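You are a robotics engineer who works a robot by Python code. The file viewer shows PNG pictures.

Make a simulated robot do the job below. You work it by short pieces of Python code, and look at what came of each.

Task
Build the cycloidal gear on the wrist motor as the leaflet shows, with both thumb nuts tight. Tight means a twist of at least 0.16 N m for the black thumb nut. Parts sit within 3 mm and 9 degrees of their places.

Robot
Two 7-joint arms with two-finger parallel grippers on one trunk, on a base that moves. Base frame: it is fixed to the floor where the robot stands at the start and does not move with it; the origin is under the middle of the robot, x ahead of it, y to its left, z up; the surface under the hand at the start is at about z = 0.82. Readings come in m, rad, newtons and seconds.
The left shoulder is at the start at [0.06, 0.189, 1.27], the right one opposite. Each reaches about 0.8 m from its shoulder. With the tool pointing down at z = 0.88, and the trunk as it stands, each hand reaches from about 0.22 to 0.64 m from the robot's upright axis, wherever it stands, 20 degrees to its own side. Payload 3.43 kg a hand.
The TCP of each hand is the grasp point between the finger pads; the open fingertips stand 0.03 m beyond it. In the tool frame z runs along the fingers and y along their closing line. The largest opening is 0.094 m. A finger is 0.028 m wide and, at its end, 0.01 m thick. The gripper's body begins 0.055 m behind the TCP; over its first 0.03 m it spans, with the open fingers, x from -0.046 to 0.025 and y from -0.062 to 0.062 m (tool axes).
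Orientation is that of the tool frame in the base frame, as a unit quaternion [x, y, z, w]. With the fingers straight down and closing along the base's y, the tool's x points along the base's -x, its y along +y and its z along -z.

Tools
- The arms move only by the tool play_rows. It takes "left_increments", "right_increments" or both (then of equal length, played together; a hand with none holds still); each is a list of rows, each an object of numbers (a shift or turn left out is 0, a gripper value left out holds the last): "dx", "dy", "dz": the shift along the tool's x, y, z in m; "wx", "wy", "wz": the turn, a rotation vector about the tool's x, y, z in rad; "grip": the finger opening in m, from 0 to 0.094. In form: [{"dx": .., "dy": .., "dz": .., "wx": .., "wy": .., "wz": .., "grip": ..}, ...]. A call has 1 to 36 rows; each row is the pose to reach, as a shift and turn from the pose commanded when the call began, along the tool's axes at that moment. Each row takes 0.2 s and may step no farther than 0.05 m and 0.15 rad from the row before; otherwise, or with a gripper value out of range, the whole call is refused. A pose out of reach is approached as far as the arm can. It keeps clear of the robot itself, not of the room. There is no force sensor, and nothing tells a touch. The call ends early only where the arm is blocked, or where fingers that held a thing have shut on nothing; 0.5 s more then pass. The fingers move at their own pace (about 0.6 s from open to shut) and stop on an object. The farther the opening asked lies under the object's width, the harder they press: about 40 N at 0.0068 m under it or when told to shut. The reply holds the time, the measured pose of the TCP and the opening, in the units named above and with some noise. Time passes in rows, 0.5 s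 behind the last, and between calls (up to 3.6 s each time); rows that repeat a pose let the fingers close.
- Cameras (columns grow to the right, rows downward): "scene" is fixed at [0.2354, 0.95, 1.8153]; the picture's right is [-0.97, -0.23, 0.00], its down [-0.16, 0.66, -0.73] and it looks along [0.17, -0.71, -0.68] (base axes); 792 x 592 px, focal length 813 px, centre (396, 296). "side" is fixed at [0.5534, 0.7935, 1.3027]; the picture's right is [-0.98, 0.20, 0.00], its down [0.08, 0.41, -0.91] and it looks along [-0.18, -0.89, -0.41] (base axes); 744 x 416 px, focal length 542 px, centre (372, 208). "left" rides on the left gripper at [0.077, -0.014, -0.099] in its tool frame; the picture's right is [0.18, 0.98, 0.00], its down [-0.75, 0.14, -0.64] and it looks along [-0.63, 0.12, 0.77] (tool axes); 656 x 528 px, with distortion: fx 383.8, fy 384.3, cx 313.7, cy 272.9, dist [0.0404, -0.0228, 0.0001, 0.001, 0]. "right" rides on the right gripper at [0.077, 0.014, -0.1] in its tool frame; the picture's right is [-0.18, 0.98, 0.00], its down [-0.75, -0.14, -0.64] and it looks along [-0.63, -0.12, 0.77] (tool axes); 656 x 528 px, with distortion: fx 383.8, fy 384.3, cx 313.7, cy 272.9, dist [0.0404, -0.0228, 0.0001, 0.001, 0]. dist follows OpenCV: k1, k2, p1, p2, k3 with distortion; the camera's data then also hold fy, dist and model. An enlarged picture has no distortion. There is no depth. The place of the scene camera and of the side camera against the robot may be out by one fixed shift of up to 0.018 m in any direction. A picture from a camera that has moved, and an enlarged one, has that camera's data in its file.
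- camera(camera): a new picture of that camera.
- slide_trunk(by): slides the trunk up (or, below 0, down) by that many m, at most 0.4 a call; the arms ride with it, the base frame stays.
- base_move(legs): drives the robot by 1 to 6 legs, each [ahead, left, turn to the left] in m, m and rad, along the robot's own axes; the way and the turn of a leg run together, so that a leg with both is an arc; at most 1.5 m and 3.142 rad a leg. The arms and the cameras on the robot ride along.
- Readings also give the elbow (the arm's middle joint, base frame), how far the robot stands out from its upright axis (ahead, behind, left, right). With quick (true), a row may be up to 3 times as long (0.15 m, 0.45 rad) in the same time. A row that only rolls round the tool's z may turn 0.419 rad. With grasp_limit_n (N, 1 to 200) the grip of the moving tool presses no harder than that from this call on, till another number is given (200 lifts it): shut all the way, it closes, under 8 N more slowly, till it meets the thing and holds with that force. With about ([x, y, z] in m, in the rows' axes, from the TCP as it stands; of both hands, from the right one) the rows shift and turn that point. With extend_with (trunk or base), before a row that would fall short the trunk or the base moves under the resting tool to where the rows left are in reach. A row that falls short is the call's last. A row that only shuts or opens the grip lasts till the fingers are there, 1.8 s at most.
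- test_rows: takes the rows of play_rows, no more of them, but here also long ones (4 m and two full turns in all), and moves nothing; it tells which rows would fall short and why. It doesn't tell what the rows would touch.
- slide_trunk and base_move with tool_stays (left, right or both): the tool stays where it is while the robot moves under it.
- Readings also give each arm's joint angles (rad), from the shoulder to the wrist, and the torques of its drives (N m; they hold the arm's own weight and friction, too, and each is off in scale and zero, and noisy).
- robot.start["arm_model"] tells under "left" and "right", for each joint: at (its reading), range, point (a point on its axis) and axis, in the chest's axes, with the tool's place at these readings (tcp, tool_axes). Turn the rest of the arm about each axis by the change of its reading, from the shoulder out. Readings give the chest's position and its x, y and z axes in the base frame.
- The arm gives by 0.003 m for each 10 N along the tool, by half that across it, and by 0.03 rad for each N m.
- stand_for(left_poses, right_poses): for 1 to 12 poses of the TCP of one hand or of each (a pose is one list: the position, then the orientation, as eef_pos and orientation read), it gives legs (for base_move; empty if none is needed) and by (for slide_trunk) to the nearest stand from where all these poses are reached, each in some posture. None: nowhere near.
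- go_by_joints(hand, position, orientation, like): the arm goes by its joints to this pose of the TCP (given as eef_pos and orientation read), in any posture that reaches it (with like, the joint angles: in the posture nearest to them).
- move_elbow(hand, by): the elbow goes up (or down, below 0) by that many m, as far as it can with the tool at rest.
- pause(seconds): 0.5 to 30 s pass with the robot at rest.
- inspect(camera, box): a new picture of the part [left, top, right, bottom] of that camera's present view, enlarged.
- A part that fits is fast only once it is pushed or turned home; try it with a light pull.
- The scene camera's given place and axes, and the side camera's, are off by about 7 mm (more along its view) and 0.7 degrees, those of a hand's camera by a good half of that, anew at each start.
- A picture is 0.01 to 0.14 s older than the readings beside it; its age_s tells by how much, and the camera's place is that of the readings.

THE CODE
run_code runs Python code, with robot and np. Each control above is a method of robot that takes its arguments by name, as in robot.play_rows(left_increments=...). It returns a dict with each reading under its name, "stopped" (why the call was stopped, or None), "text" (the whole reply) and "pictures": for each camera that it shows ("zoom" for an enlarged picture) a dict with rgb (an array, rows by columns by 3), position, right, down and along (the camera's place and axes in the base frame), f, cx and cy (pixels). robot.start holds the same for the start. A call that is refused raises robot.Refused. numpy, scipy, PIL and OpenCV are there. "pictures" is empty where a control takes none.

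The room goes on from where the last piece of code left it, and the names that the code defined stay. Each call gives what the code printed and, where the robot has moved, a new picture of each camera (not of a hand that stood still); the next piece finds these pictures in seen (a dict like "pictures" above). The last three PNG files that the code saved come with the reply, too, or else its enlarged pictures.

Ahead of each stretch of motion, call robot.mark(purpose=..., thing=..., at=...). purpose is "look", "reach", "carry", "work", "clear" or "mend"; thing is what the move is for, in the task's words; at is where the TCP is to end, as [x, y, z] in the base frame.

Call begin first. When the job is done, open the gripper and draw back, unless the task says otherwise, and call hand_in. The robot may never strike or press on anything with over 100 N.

Request:
begin()

```text
The code runs in /workdir/runs/start0.
t: 0.0
left_eef_pos: [0.3437, 0.2297, 1.1855]
left_orientation: [0.001, 1.0, 0.0, -0.001]
left_gripper_width: 0.094
left_joint angles: [0.145, 0.007, 0.284, 2.121, 0.0, 0.728, -0.145]
left_joint torques: [0.02, -4.63, -5.87, -3.17, 0.02, -0.04, 0.03]
left_elbow: [0.138, 0.199, 1.5704]
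right_eef_pos: [0.337, -0.0994, 1.1891]
right_orientation: [0.0, 1.0, 0.0, 0.0]
right_gripper_width: 0.0939
right_joint angles: [-0.314, 0.04, 0.227, 2.14, 0.0, 0.735, 0.314]
right_joint torques: [0.39, -5.24, -6.05, -4.2, 0.01, 0.0, -0.08]
right_elbow: [0.1364, -0.1626, 1.5734]
trunk travel left (down, up): [-0.842, 0.148]
robot x, y, heading: [-0.0018, -0.0032, 0.0]
stands out: [0.391, 0.23, 0.292, 0.271]
chest position: [0.0016, 0.0, 1.2675]
chest axes: [[1.0, 0.0, -0.0008], [0.0, 1.0, -0.0003], [0.0008, 0.0003, 1.0]]
at 0 s; pictures: scene, right, left, side
```

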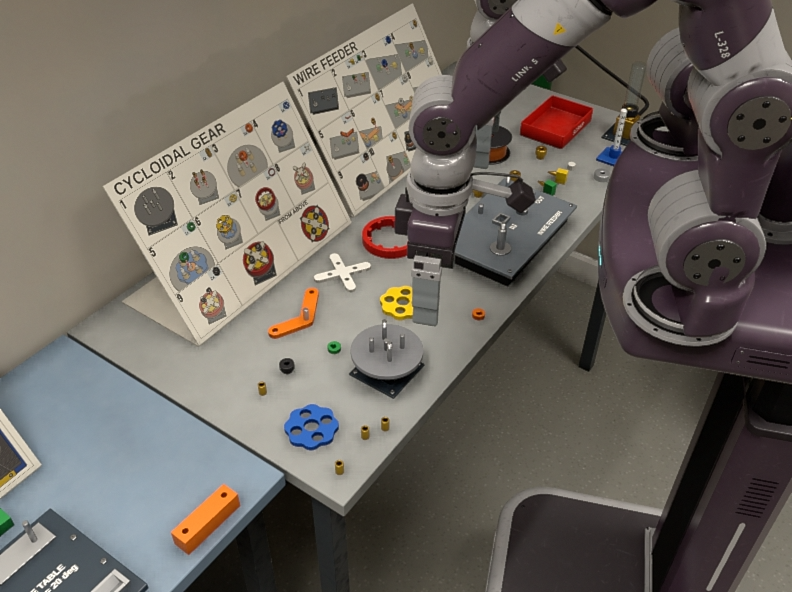

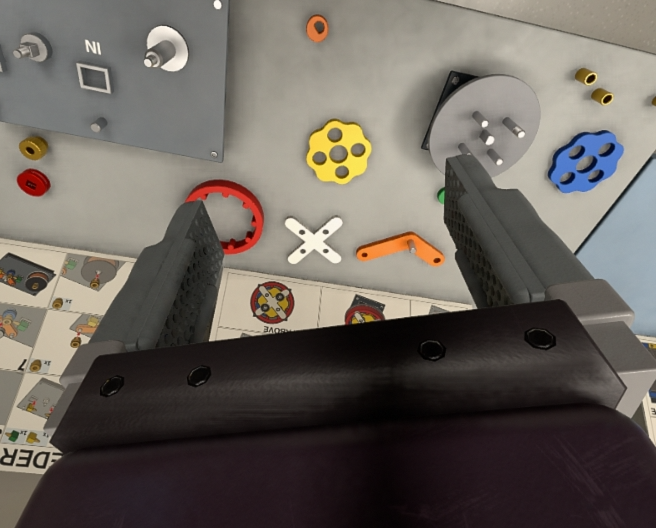

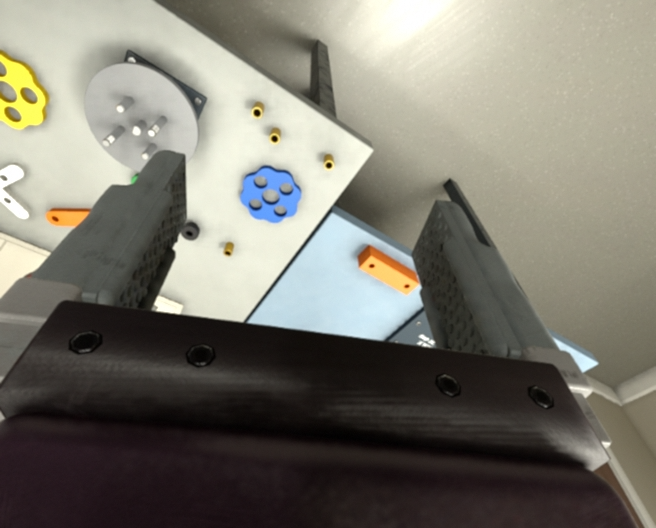

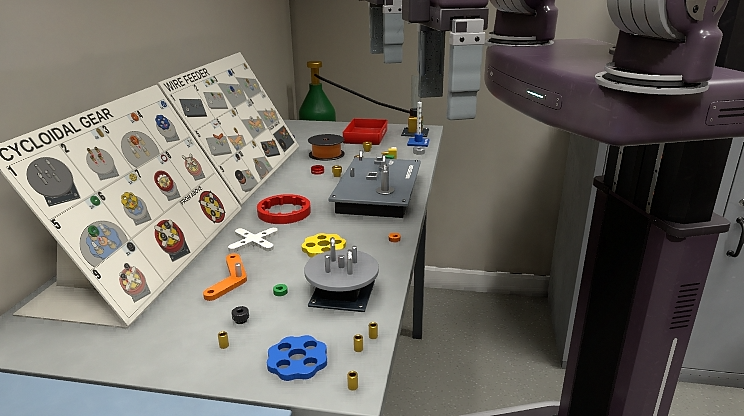

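```python
from PIL import Image
import cv2, json
print(robot.start.keys())
print(robot.start['arm_model'])
def zoom(cam, box, name=None):
    r = robot.inspect(camera=cam, box=box)
    p = r['pictures']['zoom']
    if name: Image.fromarray(p['rgb']).save(name)
    return p
p=zoom('scene',[95,75,365,350],'a.png')
print({k:v for k,v in p.items() if k!='rgb'}, p['rgb'].shape)
p=zoom('side',[0,75,250,330],'b.png')
for c,p in robot.start['pictures'].items(): print(c,{k:v for k,v in p.items() if k!='rgb'})
```

```text
dict_keys(['stopped', 'text', 't', 'left_eef_pos', 'left_orientation', 'left_gripper_width', 'left_joint angles', 'left_joint torques', 'left_elbow', 'right_eef_pos', 'right_orientation', 'right_gripper_width', 'right_joint angles', 'right_joint torques', 'right_elbow', 'trunk travel left (down, up)', 'robot x, y, heading', 'stands out', 'chest position', 'chest axes', 'pictures', 'arm_model'])
{'left': {'at': [0.14399, 0.00698, 0.28501, 2.12127, -0.00017, 0.7285, -0.14399], 'range': [[-2.25147, 2.25147], [-0.31416, 2.70526], [-0.45379, 1.65806], [0.03491, 2.56563], [-2.86234, 2.86234], [-2.00713, 0.95993], [-3.00197, 3.00197]], 'point': [[0.059, 0.1885, -0.0995], [0.0589, 0.1884, 0.0005], [0.0599, 0.1885, 0.1593], [0.1379, 0.1998, 0.3014], [0.2205, 0.2118, 0.26], [0.3418, 0.2294, 0.1228], [0.3419, 0.2295, 0.0528]], 'axis': [[-0.0008, -0.0003, 1.0], [-0.1436, 0.9896, 0.0002], [-0.1436, 0.9896, 0.0002], [-0.1436, 0.9896, 0.0002], [-0.6594, -0.0958, 0.7457], [-0.1435, 0.9897, 0.0003], [-0.0007, -0.0004, 1.0]], 'slides': [False, False, False, False, False, False, False], 'tcp': [0.342, 0.2295, -0.0822], 'tool_axes': [[-1.0, 0.0, -0.0007], [0.0, 1.0, 0.0004], [0.0007, 0.0004, -1.0]]}, 'right': {'at': [-0.31364, 0.03962, 0.22742, 2.14012, 0.0, 0.73443, 0.31364], 'range':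 [[-2.25147, 2.25147], [-0.31416, 2.70526], [-0.45379, 1.65806], [0.03491, 2.56563], [-2.86234, 2.86234], [-2.00713, 0.95993], [-3.00197, 3.00197]], 'point': [[0.059, -0.1892, -0.0996], [0.0589, -0.1892, 0.0004], [0.0648, -0.1873, 0.159], [0.1364, -0.1641, 0.3031], [0.2161, -0.1383, 0.2622], [0.3334, -0.1002, 0.1258], [0.3335, -0.1002, 0.0558]], 'axis': [[0.0008, 0.0003, -1.0], [-0.3086, 0.9512, 0.0], [-0.3086, 0.9512, 0.0], [-0.3086, 0.9512, 0.0], [0.6381, 0.207, -0.7416], [-0.3086, 0.9512, 0.0], [0.0009, 0.0003, -1.0]], 'slides': [False, False, False, False, False, False, False], 'tcp': [0.3336, -0.1001, -0.0792], 'tool_axes': [[-1.0, 0.0, -0.0009], [0.0, 1.0, 0.0003], [0.0009, 0.0003, -1.0]]}}
{'position': array([0.2354, 0.95  , 1.8153]), 'right': array([-0.9724, -0.2335,  0.    ]), 'down': array([-0.1584,  0.6597, -0.7347]), 'along': array([ 0.1715, -0.7144, -0.6784]), 'f': 1750.7, 'cx': 753.4, 'cy': 475.8, 'age_s': 0.044} (592, 792, 3)
scene {'position': array([0.2354, 0.95  , 1.8153]), 'right': array([-0.9724, -0.2335,  0.    ]), 'down': array([-0.1584,  0.6597, -0.7347]), 'along': array([ 0.1715, -0.7144, -0.6784]), 'f': 813.3, 'cx': 396.0, 'cy': 296.0, 'age_s': 0.044}
right {'position': array([ 0.2584, -0.0862,  1.2894]), 'right': array([ 0.1837,  0.983 , -0.001 ]), 'down': array([ 0.7531, -0.1401,  0.6428]), 'along': array([ 0.6317, -0.1189, -0.7661]), 'f': 383.8, 'cx': 313.7, 'cy': 272.9, 'fy': 384.3, 'dist': array([ 0.0404, -0.0228,  0.0001,  0.001 ,  0.    ]), 'model': 'radial', 'age_s': 0.047}
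left {'position': array([0.267 , 0.2148, 1.2847]), 'right': array([-1.845e-01,  9.828e-01,  1.000e-04]), 'down': array([0.7545, 0.1415, 0.6408]), 'along': array([ 0.6299,  0.1184, -0.7676]), 'f': 383.8, 'cx': 313.7, 'cy': 272.9, 'fy': 384.3, 'dist': array([ 0.0404, -0.0228,  0.0001,  0.001 ,  0.    ]), 'model': 'radial', 'age_s': 0.024}
side {'position': array([0.5534, 0.7935, 1.3027]), 'right': array([-0.98  ,  0.1988,  0.    ]), 'down': array([ 0.0822,  0.4052, -0.9105]), 'along': array([-0.181 , -0.8924, -0.4134]), 'f': 542.3, 'cx': 372.0, 'cy': 208.0, 'age_s': 0.037}
at 0 s; pictures: a.png, b.png
```

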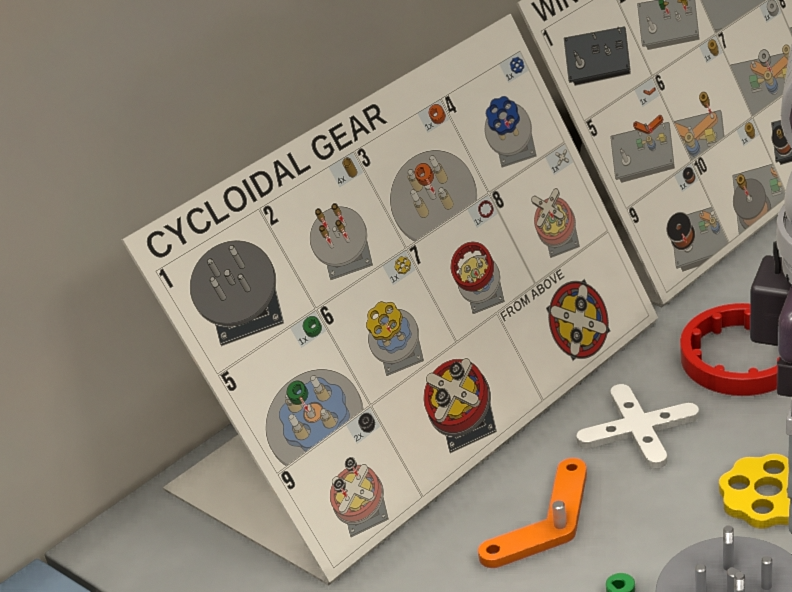

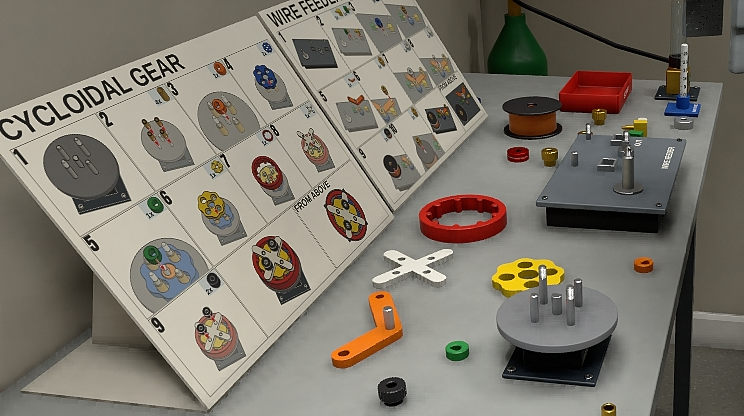

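```python
zoom('scene',[115,150,230,245],'a.png')
zoom('scene',[205,95,310,195],'b.png')
zoom('scene',[145,200,260,300],'c.png')
```

```text
at 0 s; pictures: a.png, b.png, c.png
```

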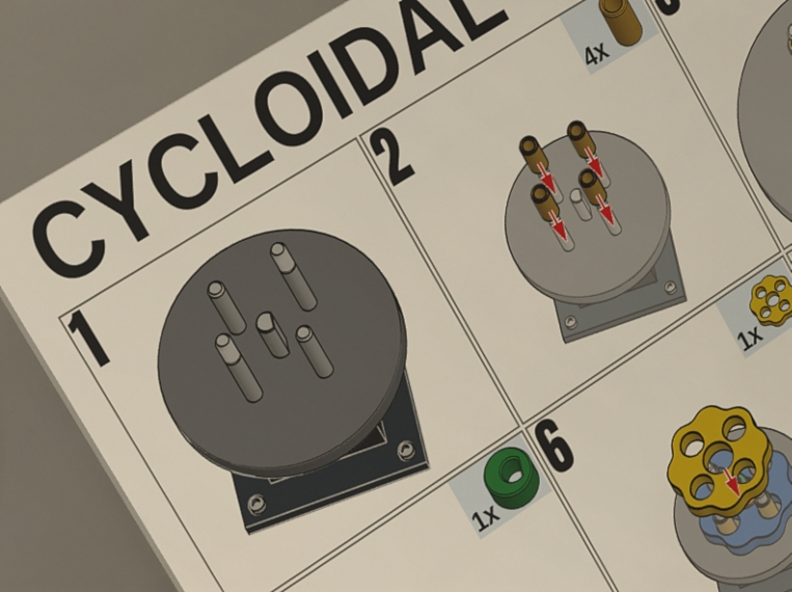

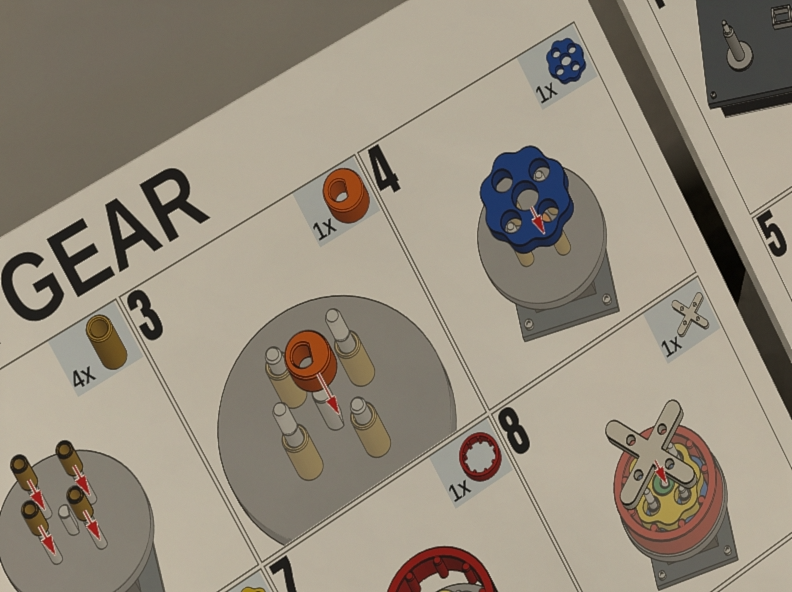

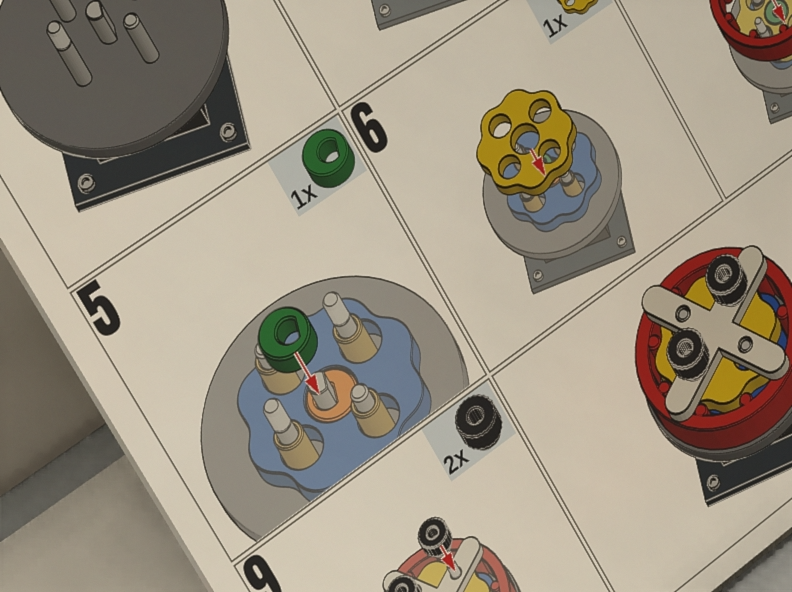

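```python
zoom('scene',[235,145,335,225],'a.png')
zoom('scene',[170,235,285,335],'b.png')
zoom('scene',[265,190,355,255],'c.png')
```

```text
at 0 s; pictures: a.png, b.png, c.png
```

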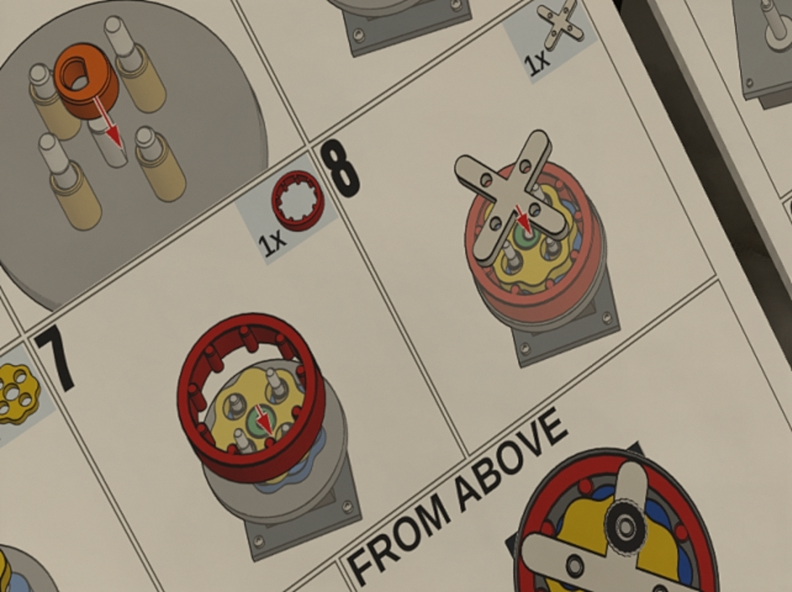

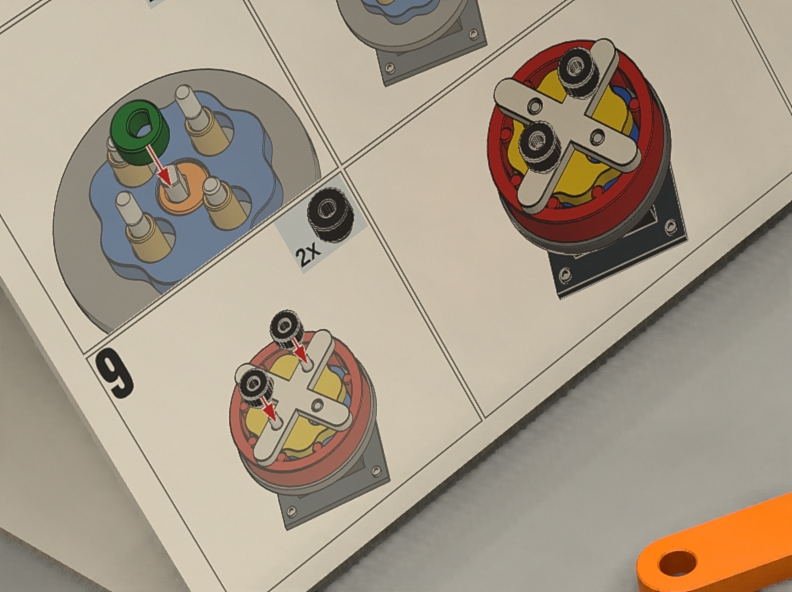

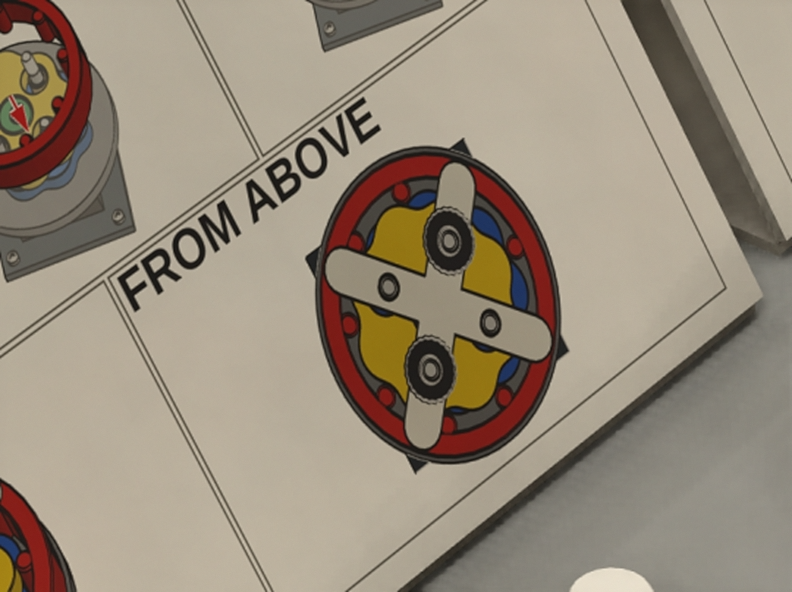

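```python
zoom('scene',[240,300,450,490],'a.png')
zoom('scene',[300,190,520,340],'b.png')
zoom('side',[190,120,450,270],'c.png')
```

```text
at 0 s; pictures: a.png, b.png, c.png
```

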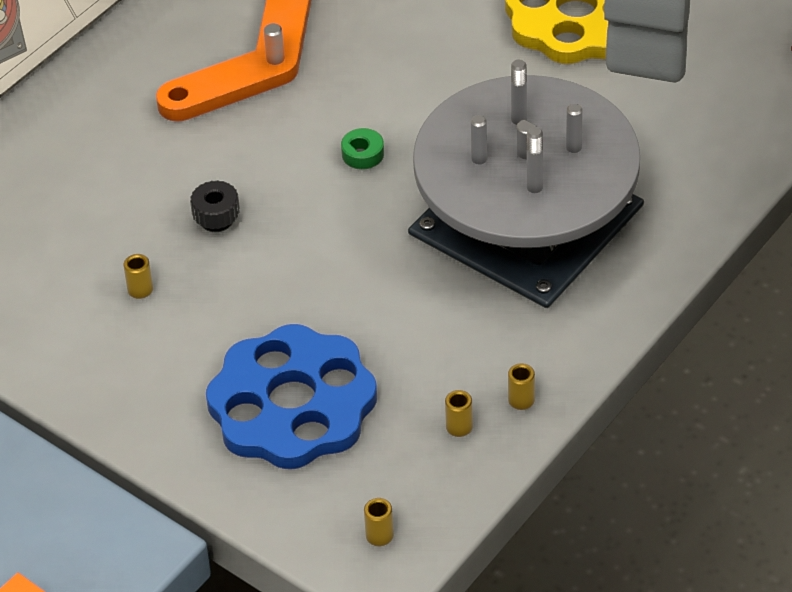

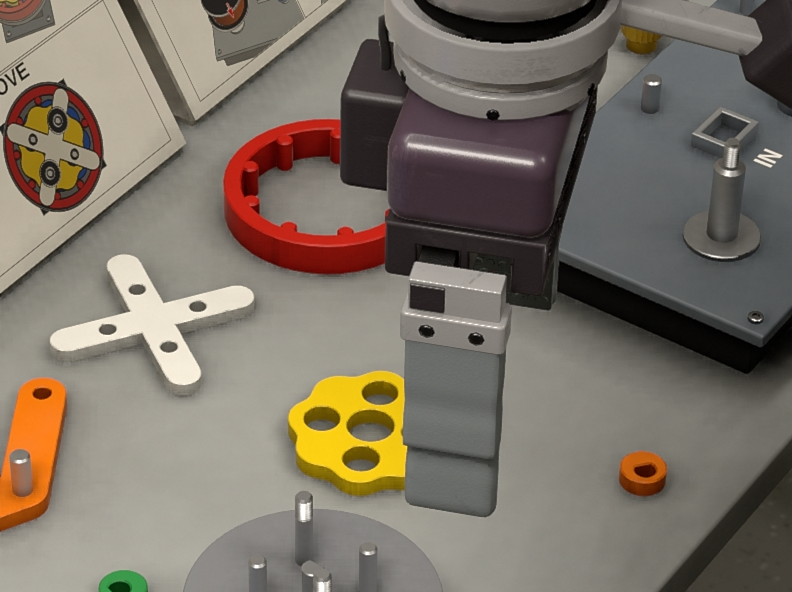

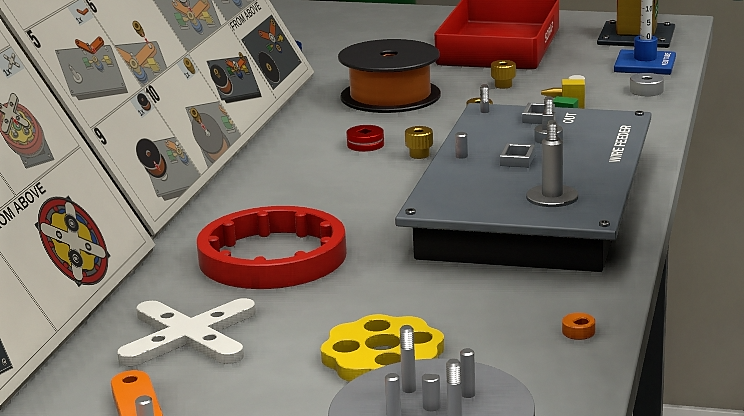

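```python
zoom('right',[400,50,656,250],'a.png')
zoom('right',[170,0,400,280],'b.png')
zoom('left',[70,40,350,270],'c.png')
```

```text
at 0 s; pictures: a.png, b.png, c.png
```

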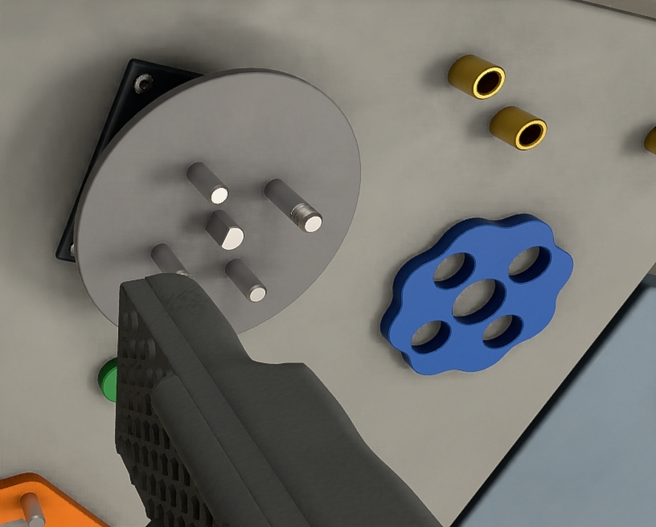

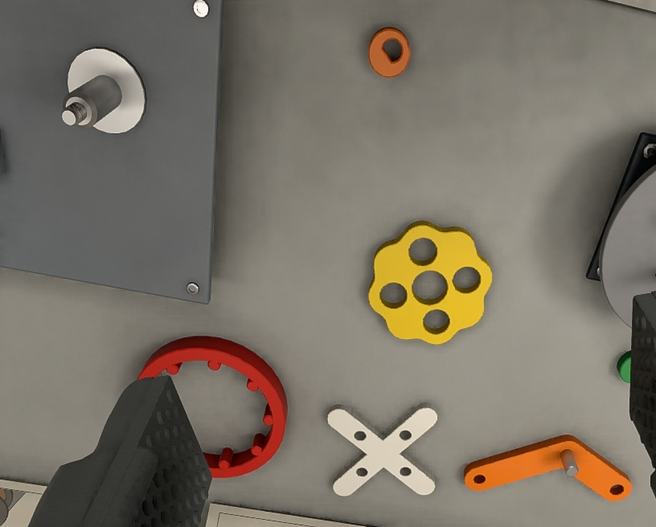

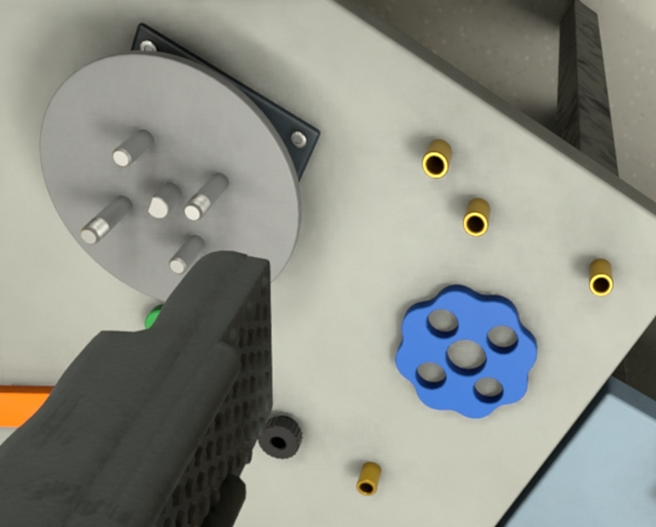

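```python
zoom('scene',[470,70,650,210],'a.png')
zoom('side',[290,90,450,190],'b.png')
zoom('scene',[0,390,280,592],'c.png')
```

```text
at 0 s; pictures: a.png, b.png, c.png
```

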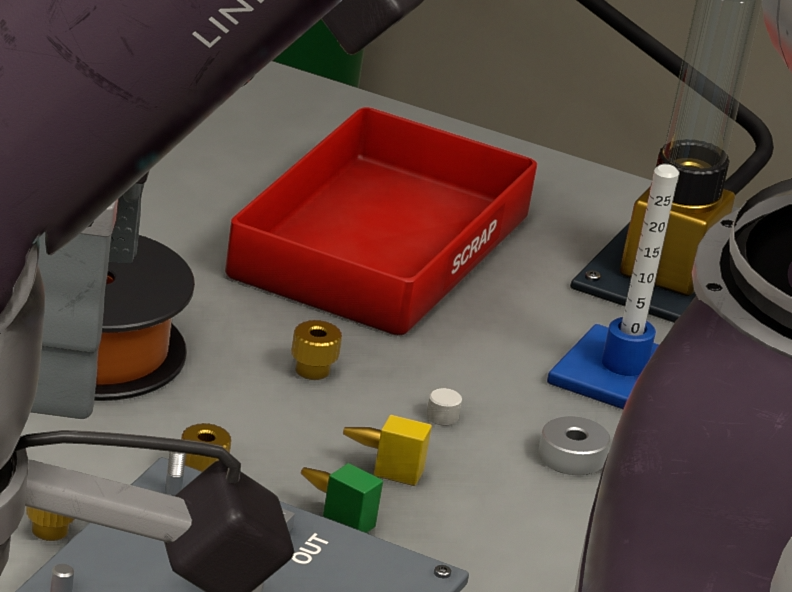

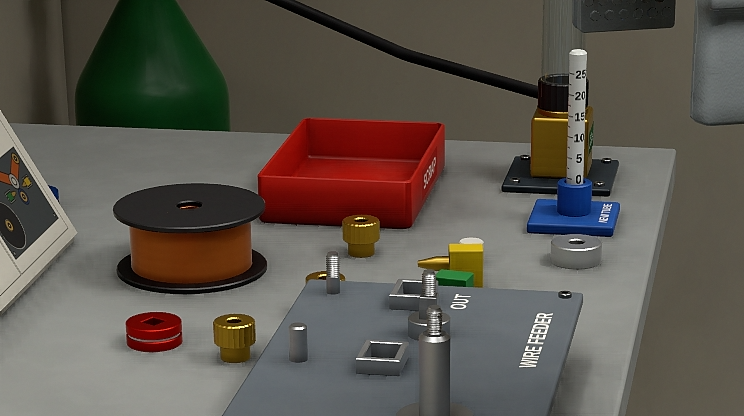

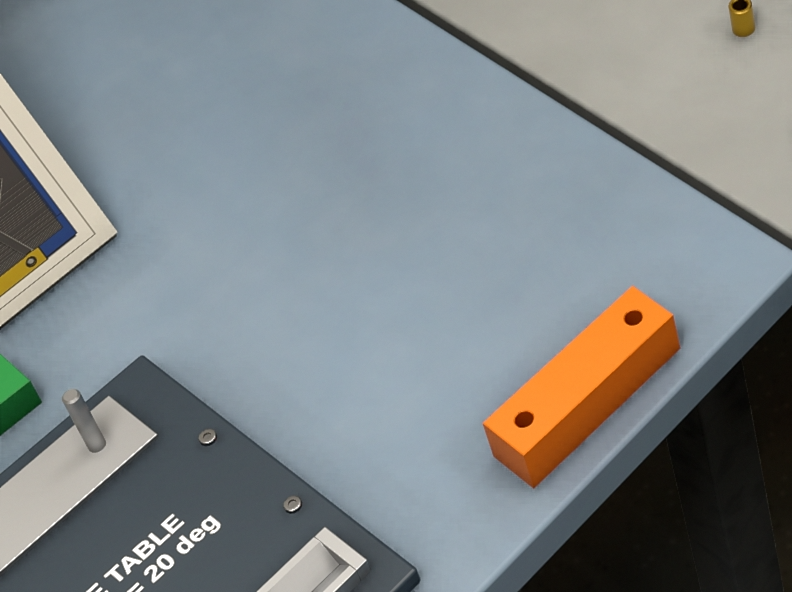

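```python
def proj(p, P):
    P=np.asarray(P,float); d=P-p['position']
    x=d@p['right']; y=d@p['down']; z=d@p['along']
    x=x/z; y=y/z
    if 'dist' in p and p['dist'] is not None:
        k1,k2,p1,p2,k3=p['dist']; r2=x*x+y*y
        s=1+k1*r2+k2*r2*r2+k3*r2**3
        x,y=x*s+2*p1*x*y+p2*(r2+2*x*x), y*s+p1*(r2+2*y*y)+2*p2*x*y
    return np.stack([p['cx']+p['f']*x, p['cy']+p.get('fy',p['f'])*y],-1)
def ray(p, uv):
    uv=np.asarray(uv,float)
    x=(uv[...,0]-p['cx'])/p['f']; y=(uv[...,1]-p['cy'])/p.get('fy',p['f'])
    if 'dist' in p and p['dist'] is not None:
        k1,k2,p1,p2,k3=p['dist']; x0,y0=x,y
        for _ in range(10):
            r2=x*x+y*y; s=1+k1*r2+k2*r2*r2+k3*r2**3
            x,y=(x0-(2*p1*x*y+p2*(r2+2*x*x)))/s,(y0-(p1*(r2+2*y*y)+2*p2*x*y))/s
    d=x[...,None]*p['right']+y[...,None]*p['down']+p['along']
    return d/np.linalg.norm(d,axis=-1,keepdims=True)
def onz(p,uv,z):
    d=ray(p,uv); t=(z-p['position'][2])/d[...,2]
    return p['position']+d*t[...,None]
def rect(p,x0,x1,y0,y1,z,res):
    # image: up = +x, left = +y
    xs=np.arange(x1,x0,-res); ys=np.arange(y1,y0,-res)
    X,Y=np.meshgrid(xs,ys,indexing='ij')
    P=np.stack([X,Y,np.full_like(X,z)],-1)
    uv=proj(p,P).astype(np.float32)
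    d=P-p['position']; zz=d@p['along']; rr=np.linalg.norm(d,axis=-1)
    uv[zz/rr<0.6]=-10
    return cv2.remap(np.ascontiguousarray(p['rgb']),uv[...,0]-0.5,uv[...,1]-0.5,cv2.INTER_LINEAR)
S=robot.start['pictures']
ims=[rect(S[c],0.15,0.9,-1.0,0.5,0.82,0.0015) for c in ['scene','side','right','left']]
Image.fromarray(np.vstack(ims[:2])).save('a.png')
Image.fromarray(np.vstack(ims[2:])).save('b.png')
zoom('right',[0,0,260,260],'c.png')
```

```text
at 0 s; pictures: a.png, b.png, c.png
```

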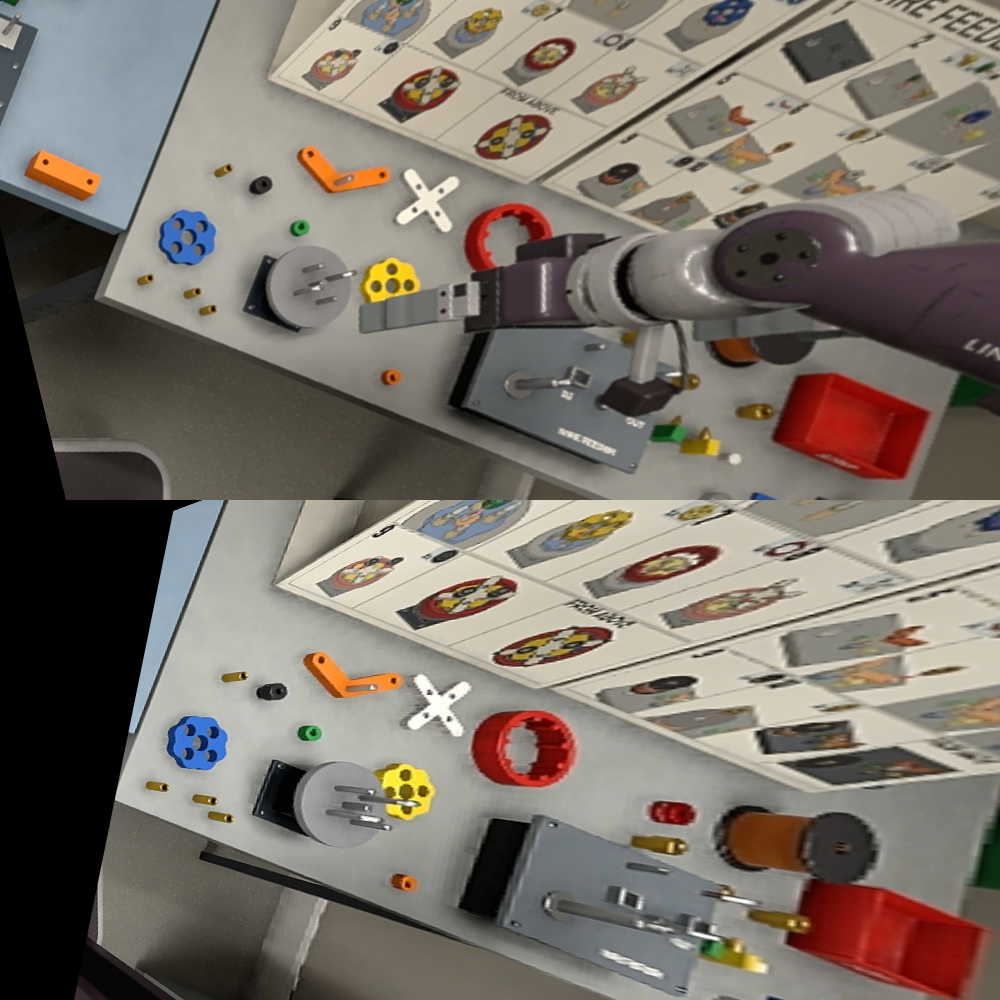

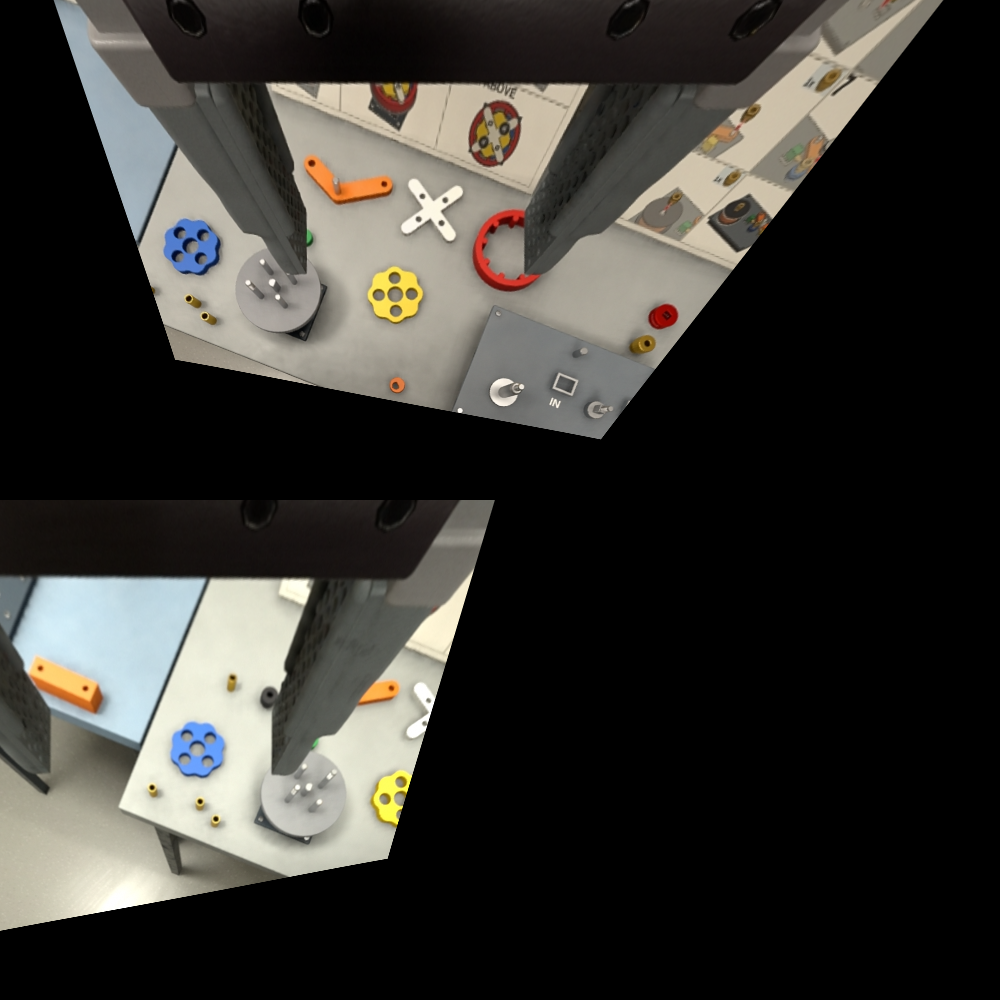

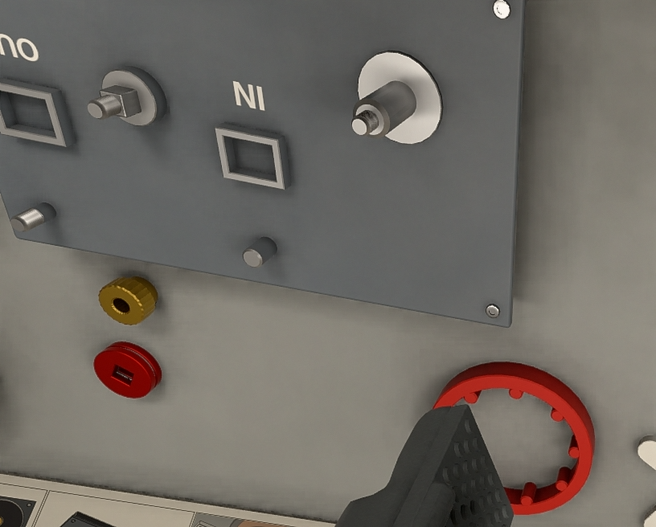

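```python
zoom('left',[130,200,250,320],'a.png')
zoom('side',[190,230,410,400],'b.png')
zoom('side',[0,230,200,400],'c.png')
```

```text
at 0 s; pictures: a.png, b.png, c.png
```

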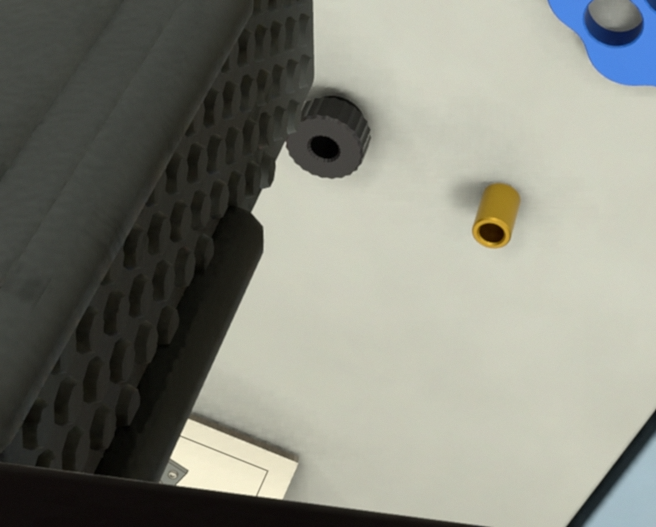

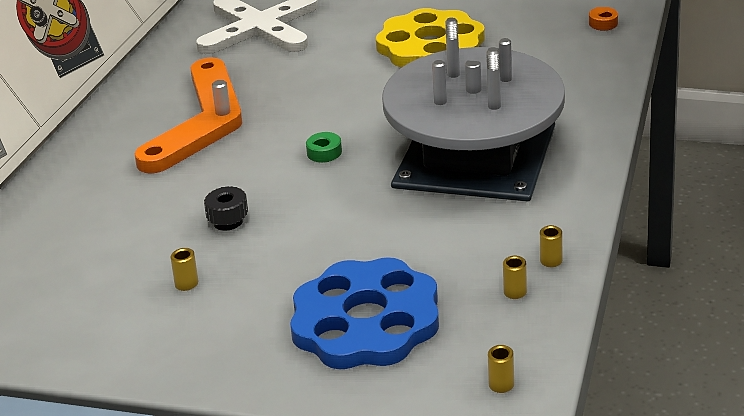

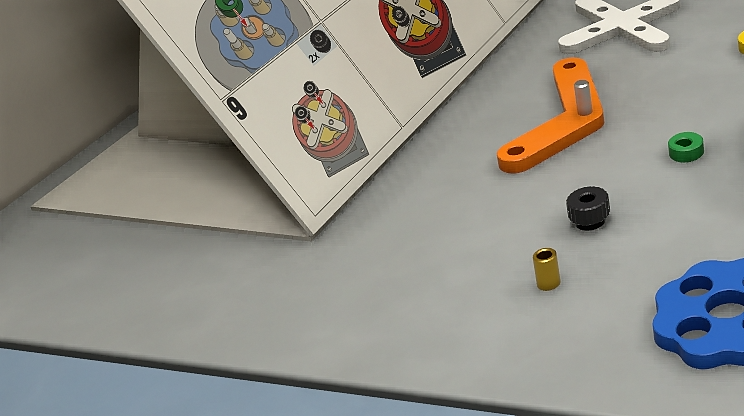

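```python
def zc(cam,u,v,k=6,name=None):
    W,H={'scene':(792,592),'side':(744,416),'left':(656,528),'right':(656,528)}[cam]
    w,h=W/k/2,H/k/2
    b=[int(round(max(0,u-w))),int(round(max(0,v-h))),int(round(min(W,u+w))),int(round(min(H,v+h)))]
    return zoom(cam,b,name)
Z0={}
Z0['scene_m']=zc('scene',387,355,6,'a.png')
Z0['side_m']=zc('side',342,272,5,'b.png')
Z0['left_m']=zc('left',142,115,4.5,'c.png')
Z0['right_m']=zc('right',484,122,4.5)
for k,p in Z0.items(): print(k,{a:b for a,b in p.items() if a!='rgb'})
```

```text
scene_m {'position': array([0.2354, 0.95  , 1.8153]), 'right': array([-0.9724, -0.2335,  0.    ]), 'down': array([-0.1584,  0.6597, -0.7347]), 'along': array([ 0.1715, -0.7144, -0.6784]), 'f': 4879.5, 'cx': 450.0, 'cy': -58.0, 'age_s': 0.044}
side_m {'position': array([0.5534, 0.7935, 1.3027]), 'right': array([-0.98  ,  0.1988,  0.    ]), 'down': array([ 0.0822,  0.4052, -0.9105]), 'along': array([-0.181 , -0.8924, -0.4134]), 'f': 2685.5, 'cx': 520.6, 'cy': -109.0, 'age_s': 0.037}
left_m {'position': array([0.267 , 0.2148, 1.2847]), 'right': array([-1.845e-01,  9.828e-01,  1.000e-04]), 'down': array([0.7545, 0.1415, 0.6408]), 'along': array([ 0.6299,  0.1184, -0.7676]), 'f': 1735.2, 'cx': 1095.5, 'cy': 968.4, 'age_s': 0.024}
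right_m {'position': array([ 0.2584, -0.0862,  1.2894]), 'right': array([ 0.1837,  0.983 , -0.001 ]), 'down': array([ 0.7531, -0.1401,  0.6428]), 'along': array([ 0.6317, -0.1189, -0.7661]), 'f': 1734.0, 'cx': -430.2, 'cy': 935.8, 'age_s': 0.047}
at 0 s; pictures: a.png, b.png, c.png
```

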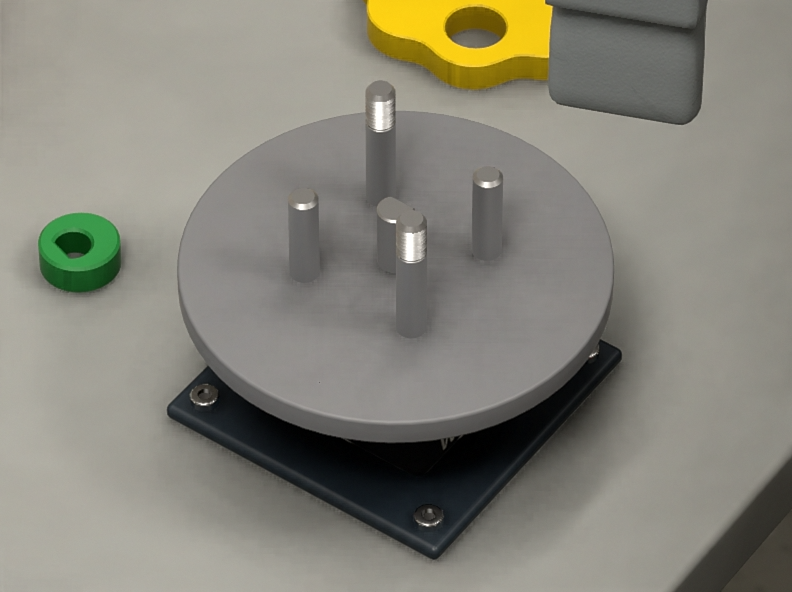

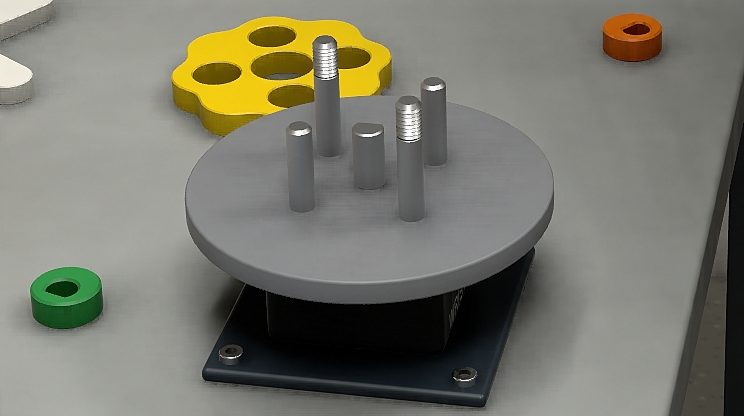

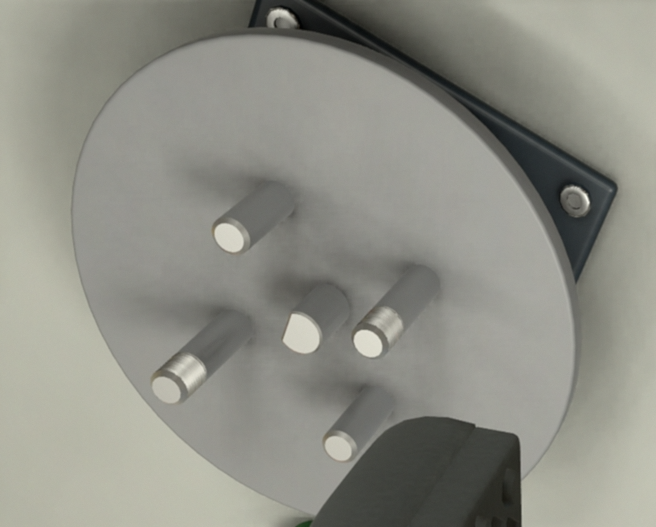

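```python
Z0['side_f']=zc('side',440,65,3,'a.png')
Z0['scene_f']=zc('scene',435,270,5,'b.png')
Image.fromarray(Z0['right_m']['rgb']).save('c.png')
```

```text
at 0 s; pictures: a.png, b.png, c.png
```

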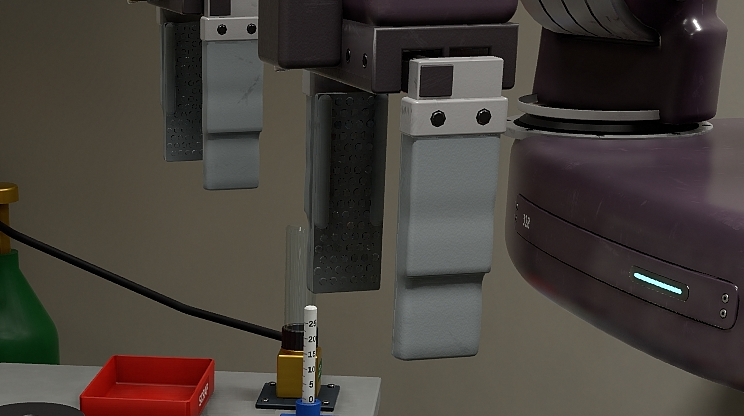

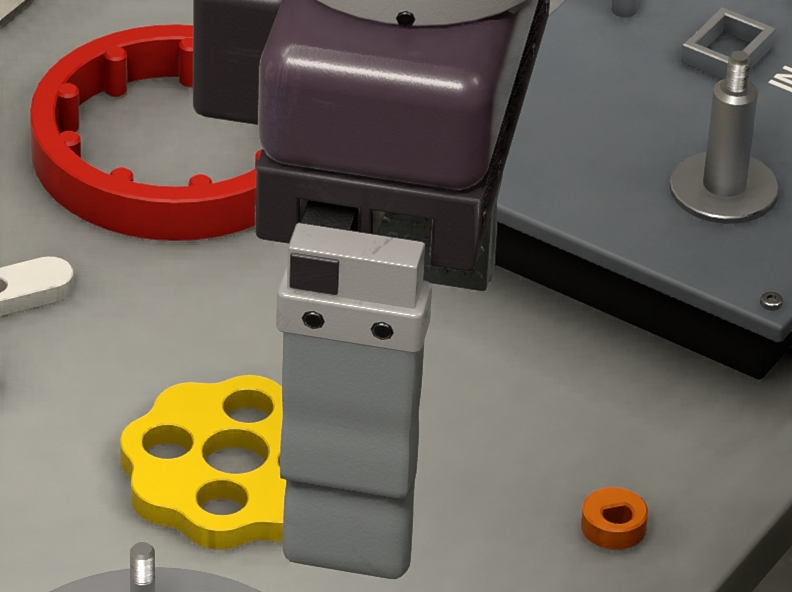

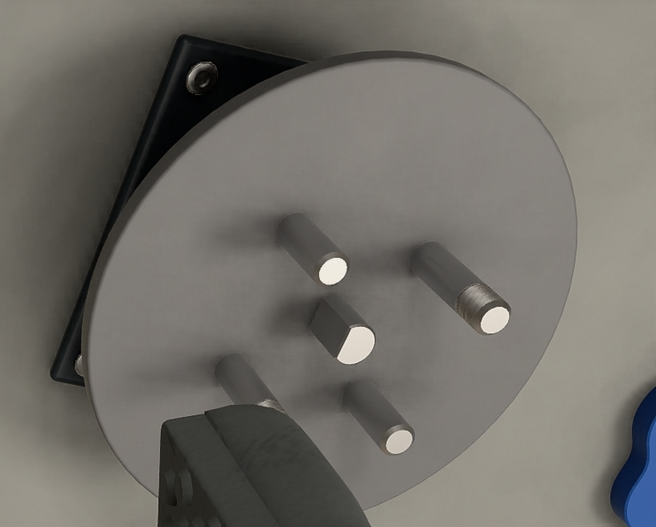

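```python
Z0['scene_b']=zc('scene',340,437,6,'a.png')
Z0['side_b']=zc('side',325,356,5,'b.png')
Z0['left_b']=zc('left',285,162,4,'c.png')
Z0['right_b']=zc('right',590,130,4)
```

```text
at 0 s; pictures: a.png, b.png, c.png
```

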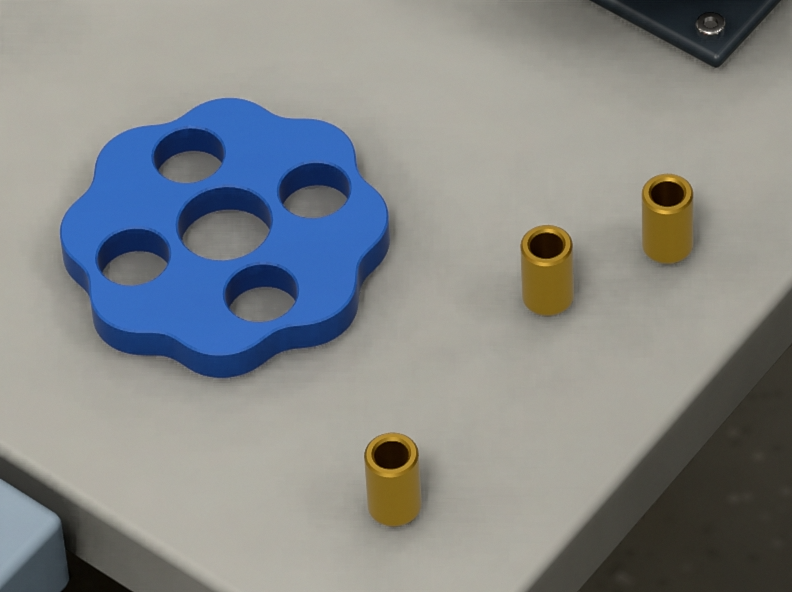

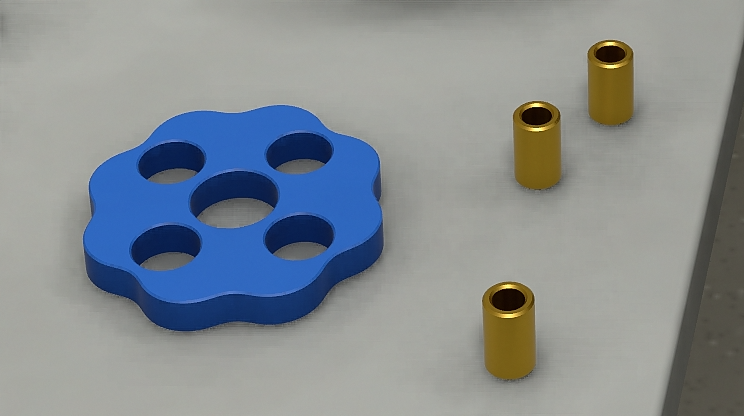

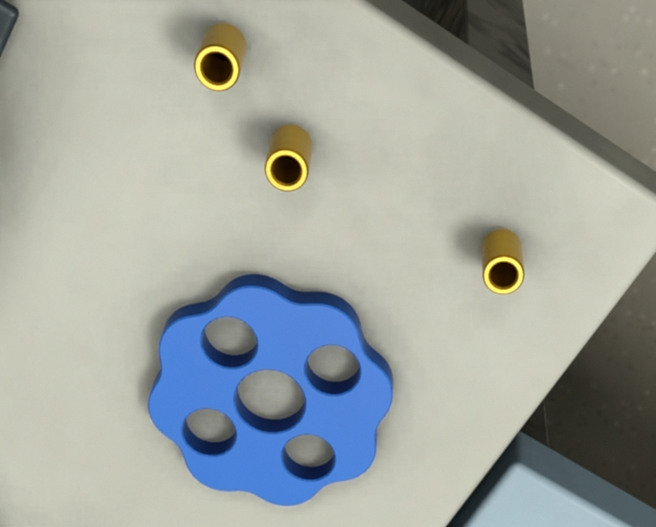

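```python
Image.fromarray(Z0['right_b']['rgb']).save('a.png')
Z0['right_y']=zc('right',325,192,3.3,'b.png')
Z0['right_o']=zc('right',317,30,9,'c.png')
```

```text
at 0 s; pictures: a.png, b.png, c.png
```

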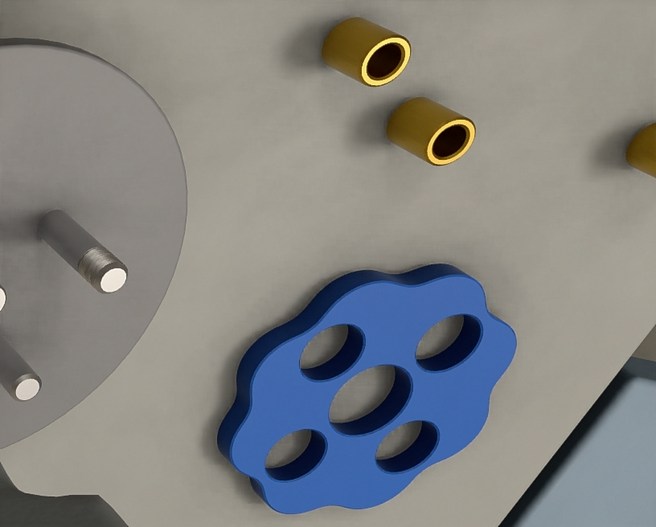

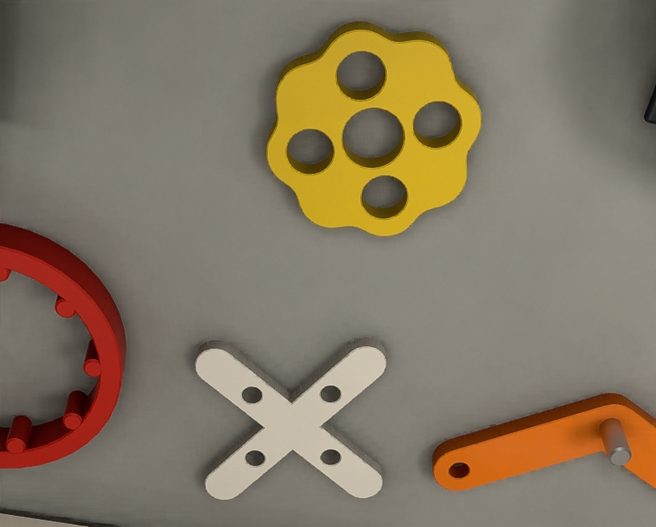

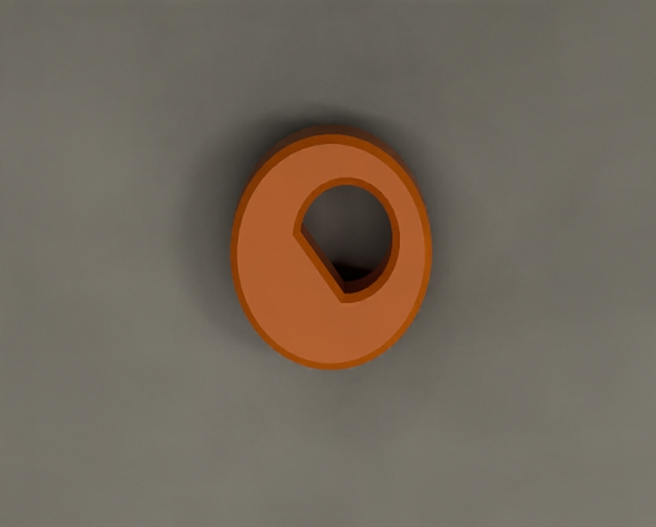

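```python
Z0['scene_y']=zc('scene',365,280,6,'a.png')
Z0['side_y']=zc('side',290,226,5,'b.png')
Z0['scene_n']=zc('scene',298,365,6,'c.png')
```

```text
at 0 s; pictures: a.png, b.png, c.png
```

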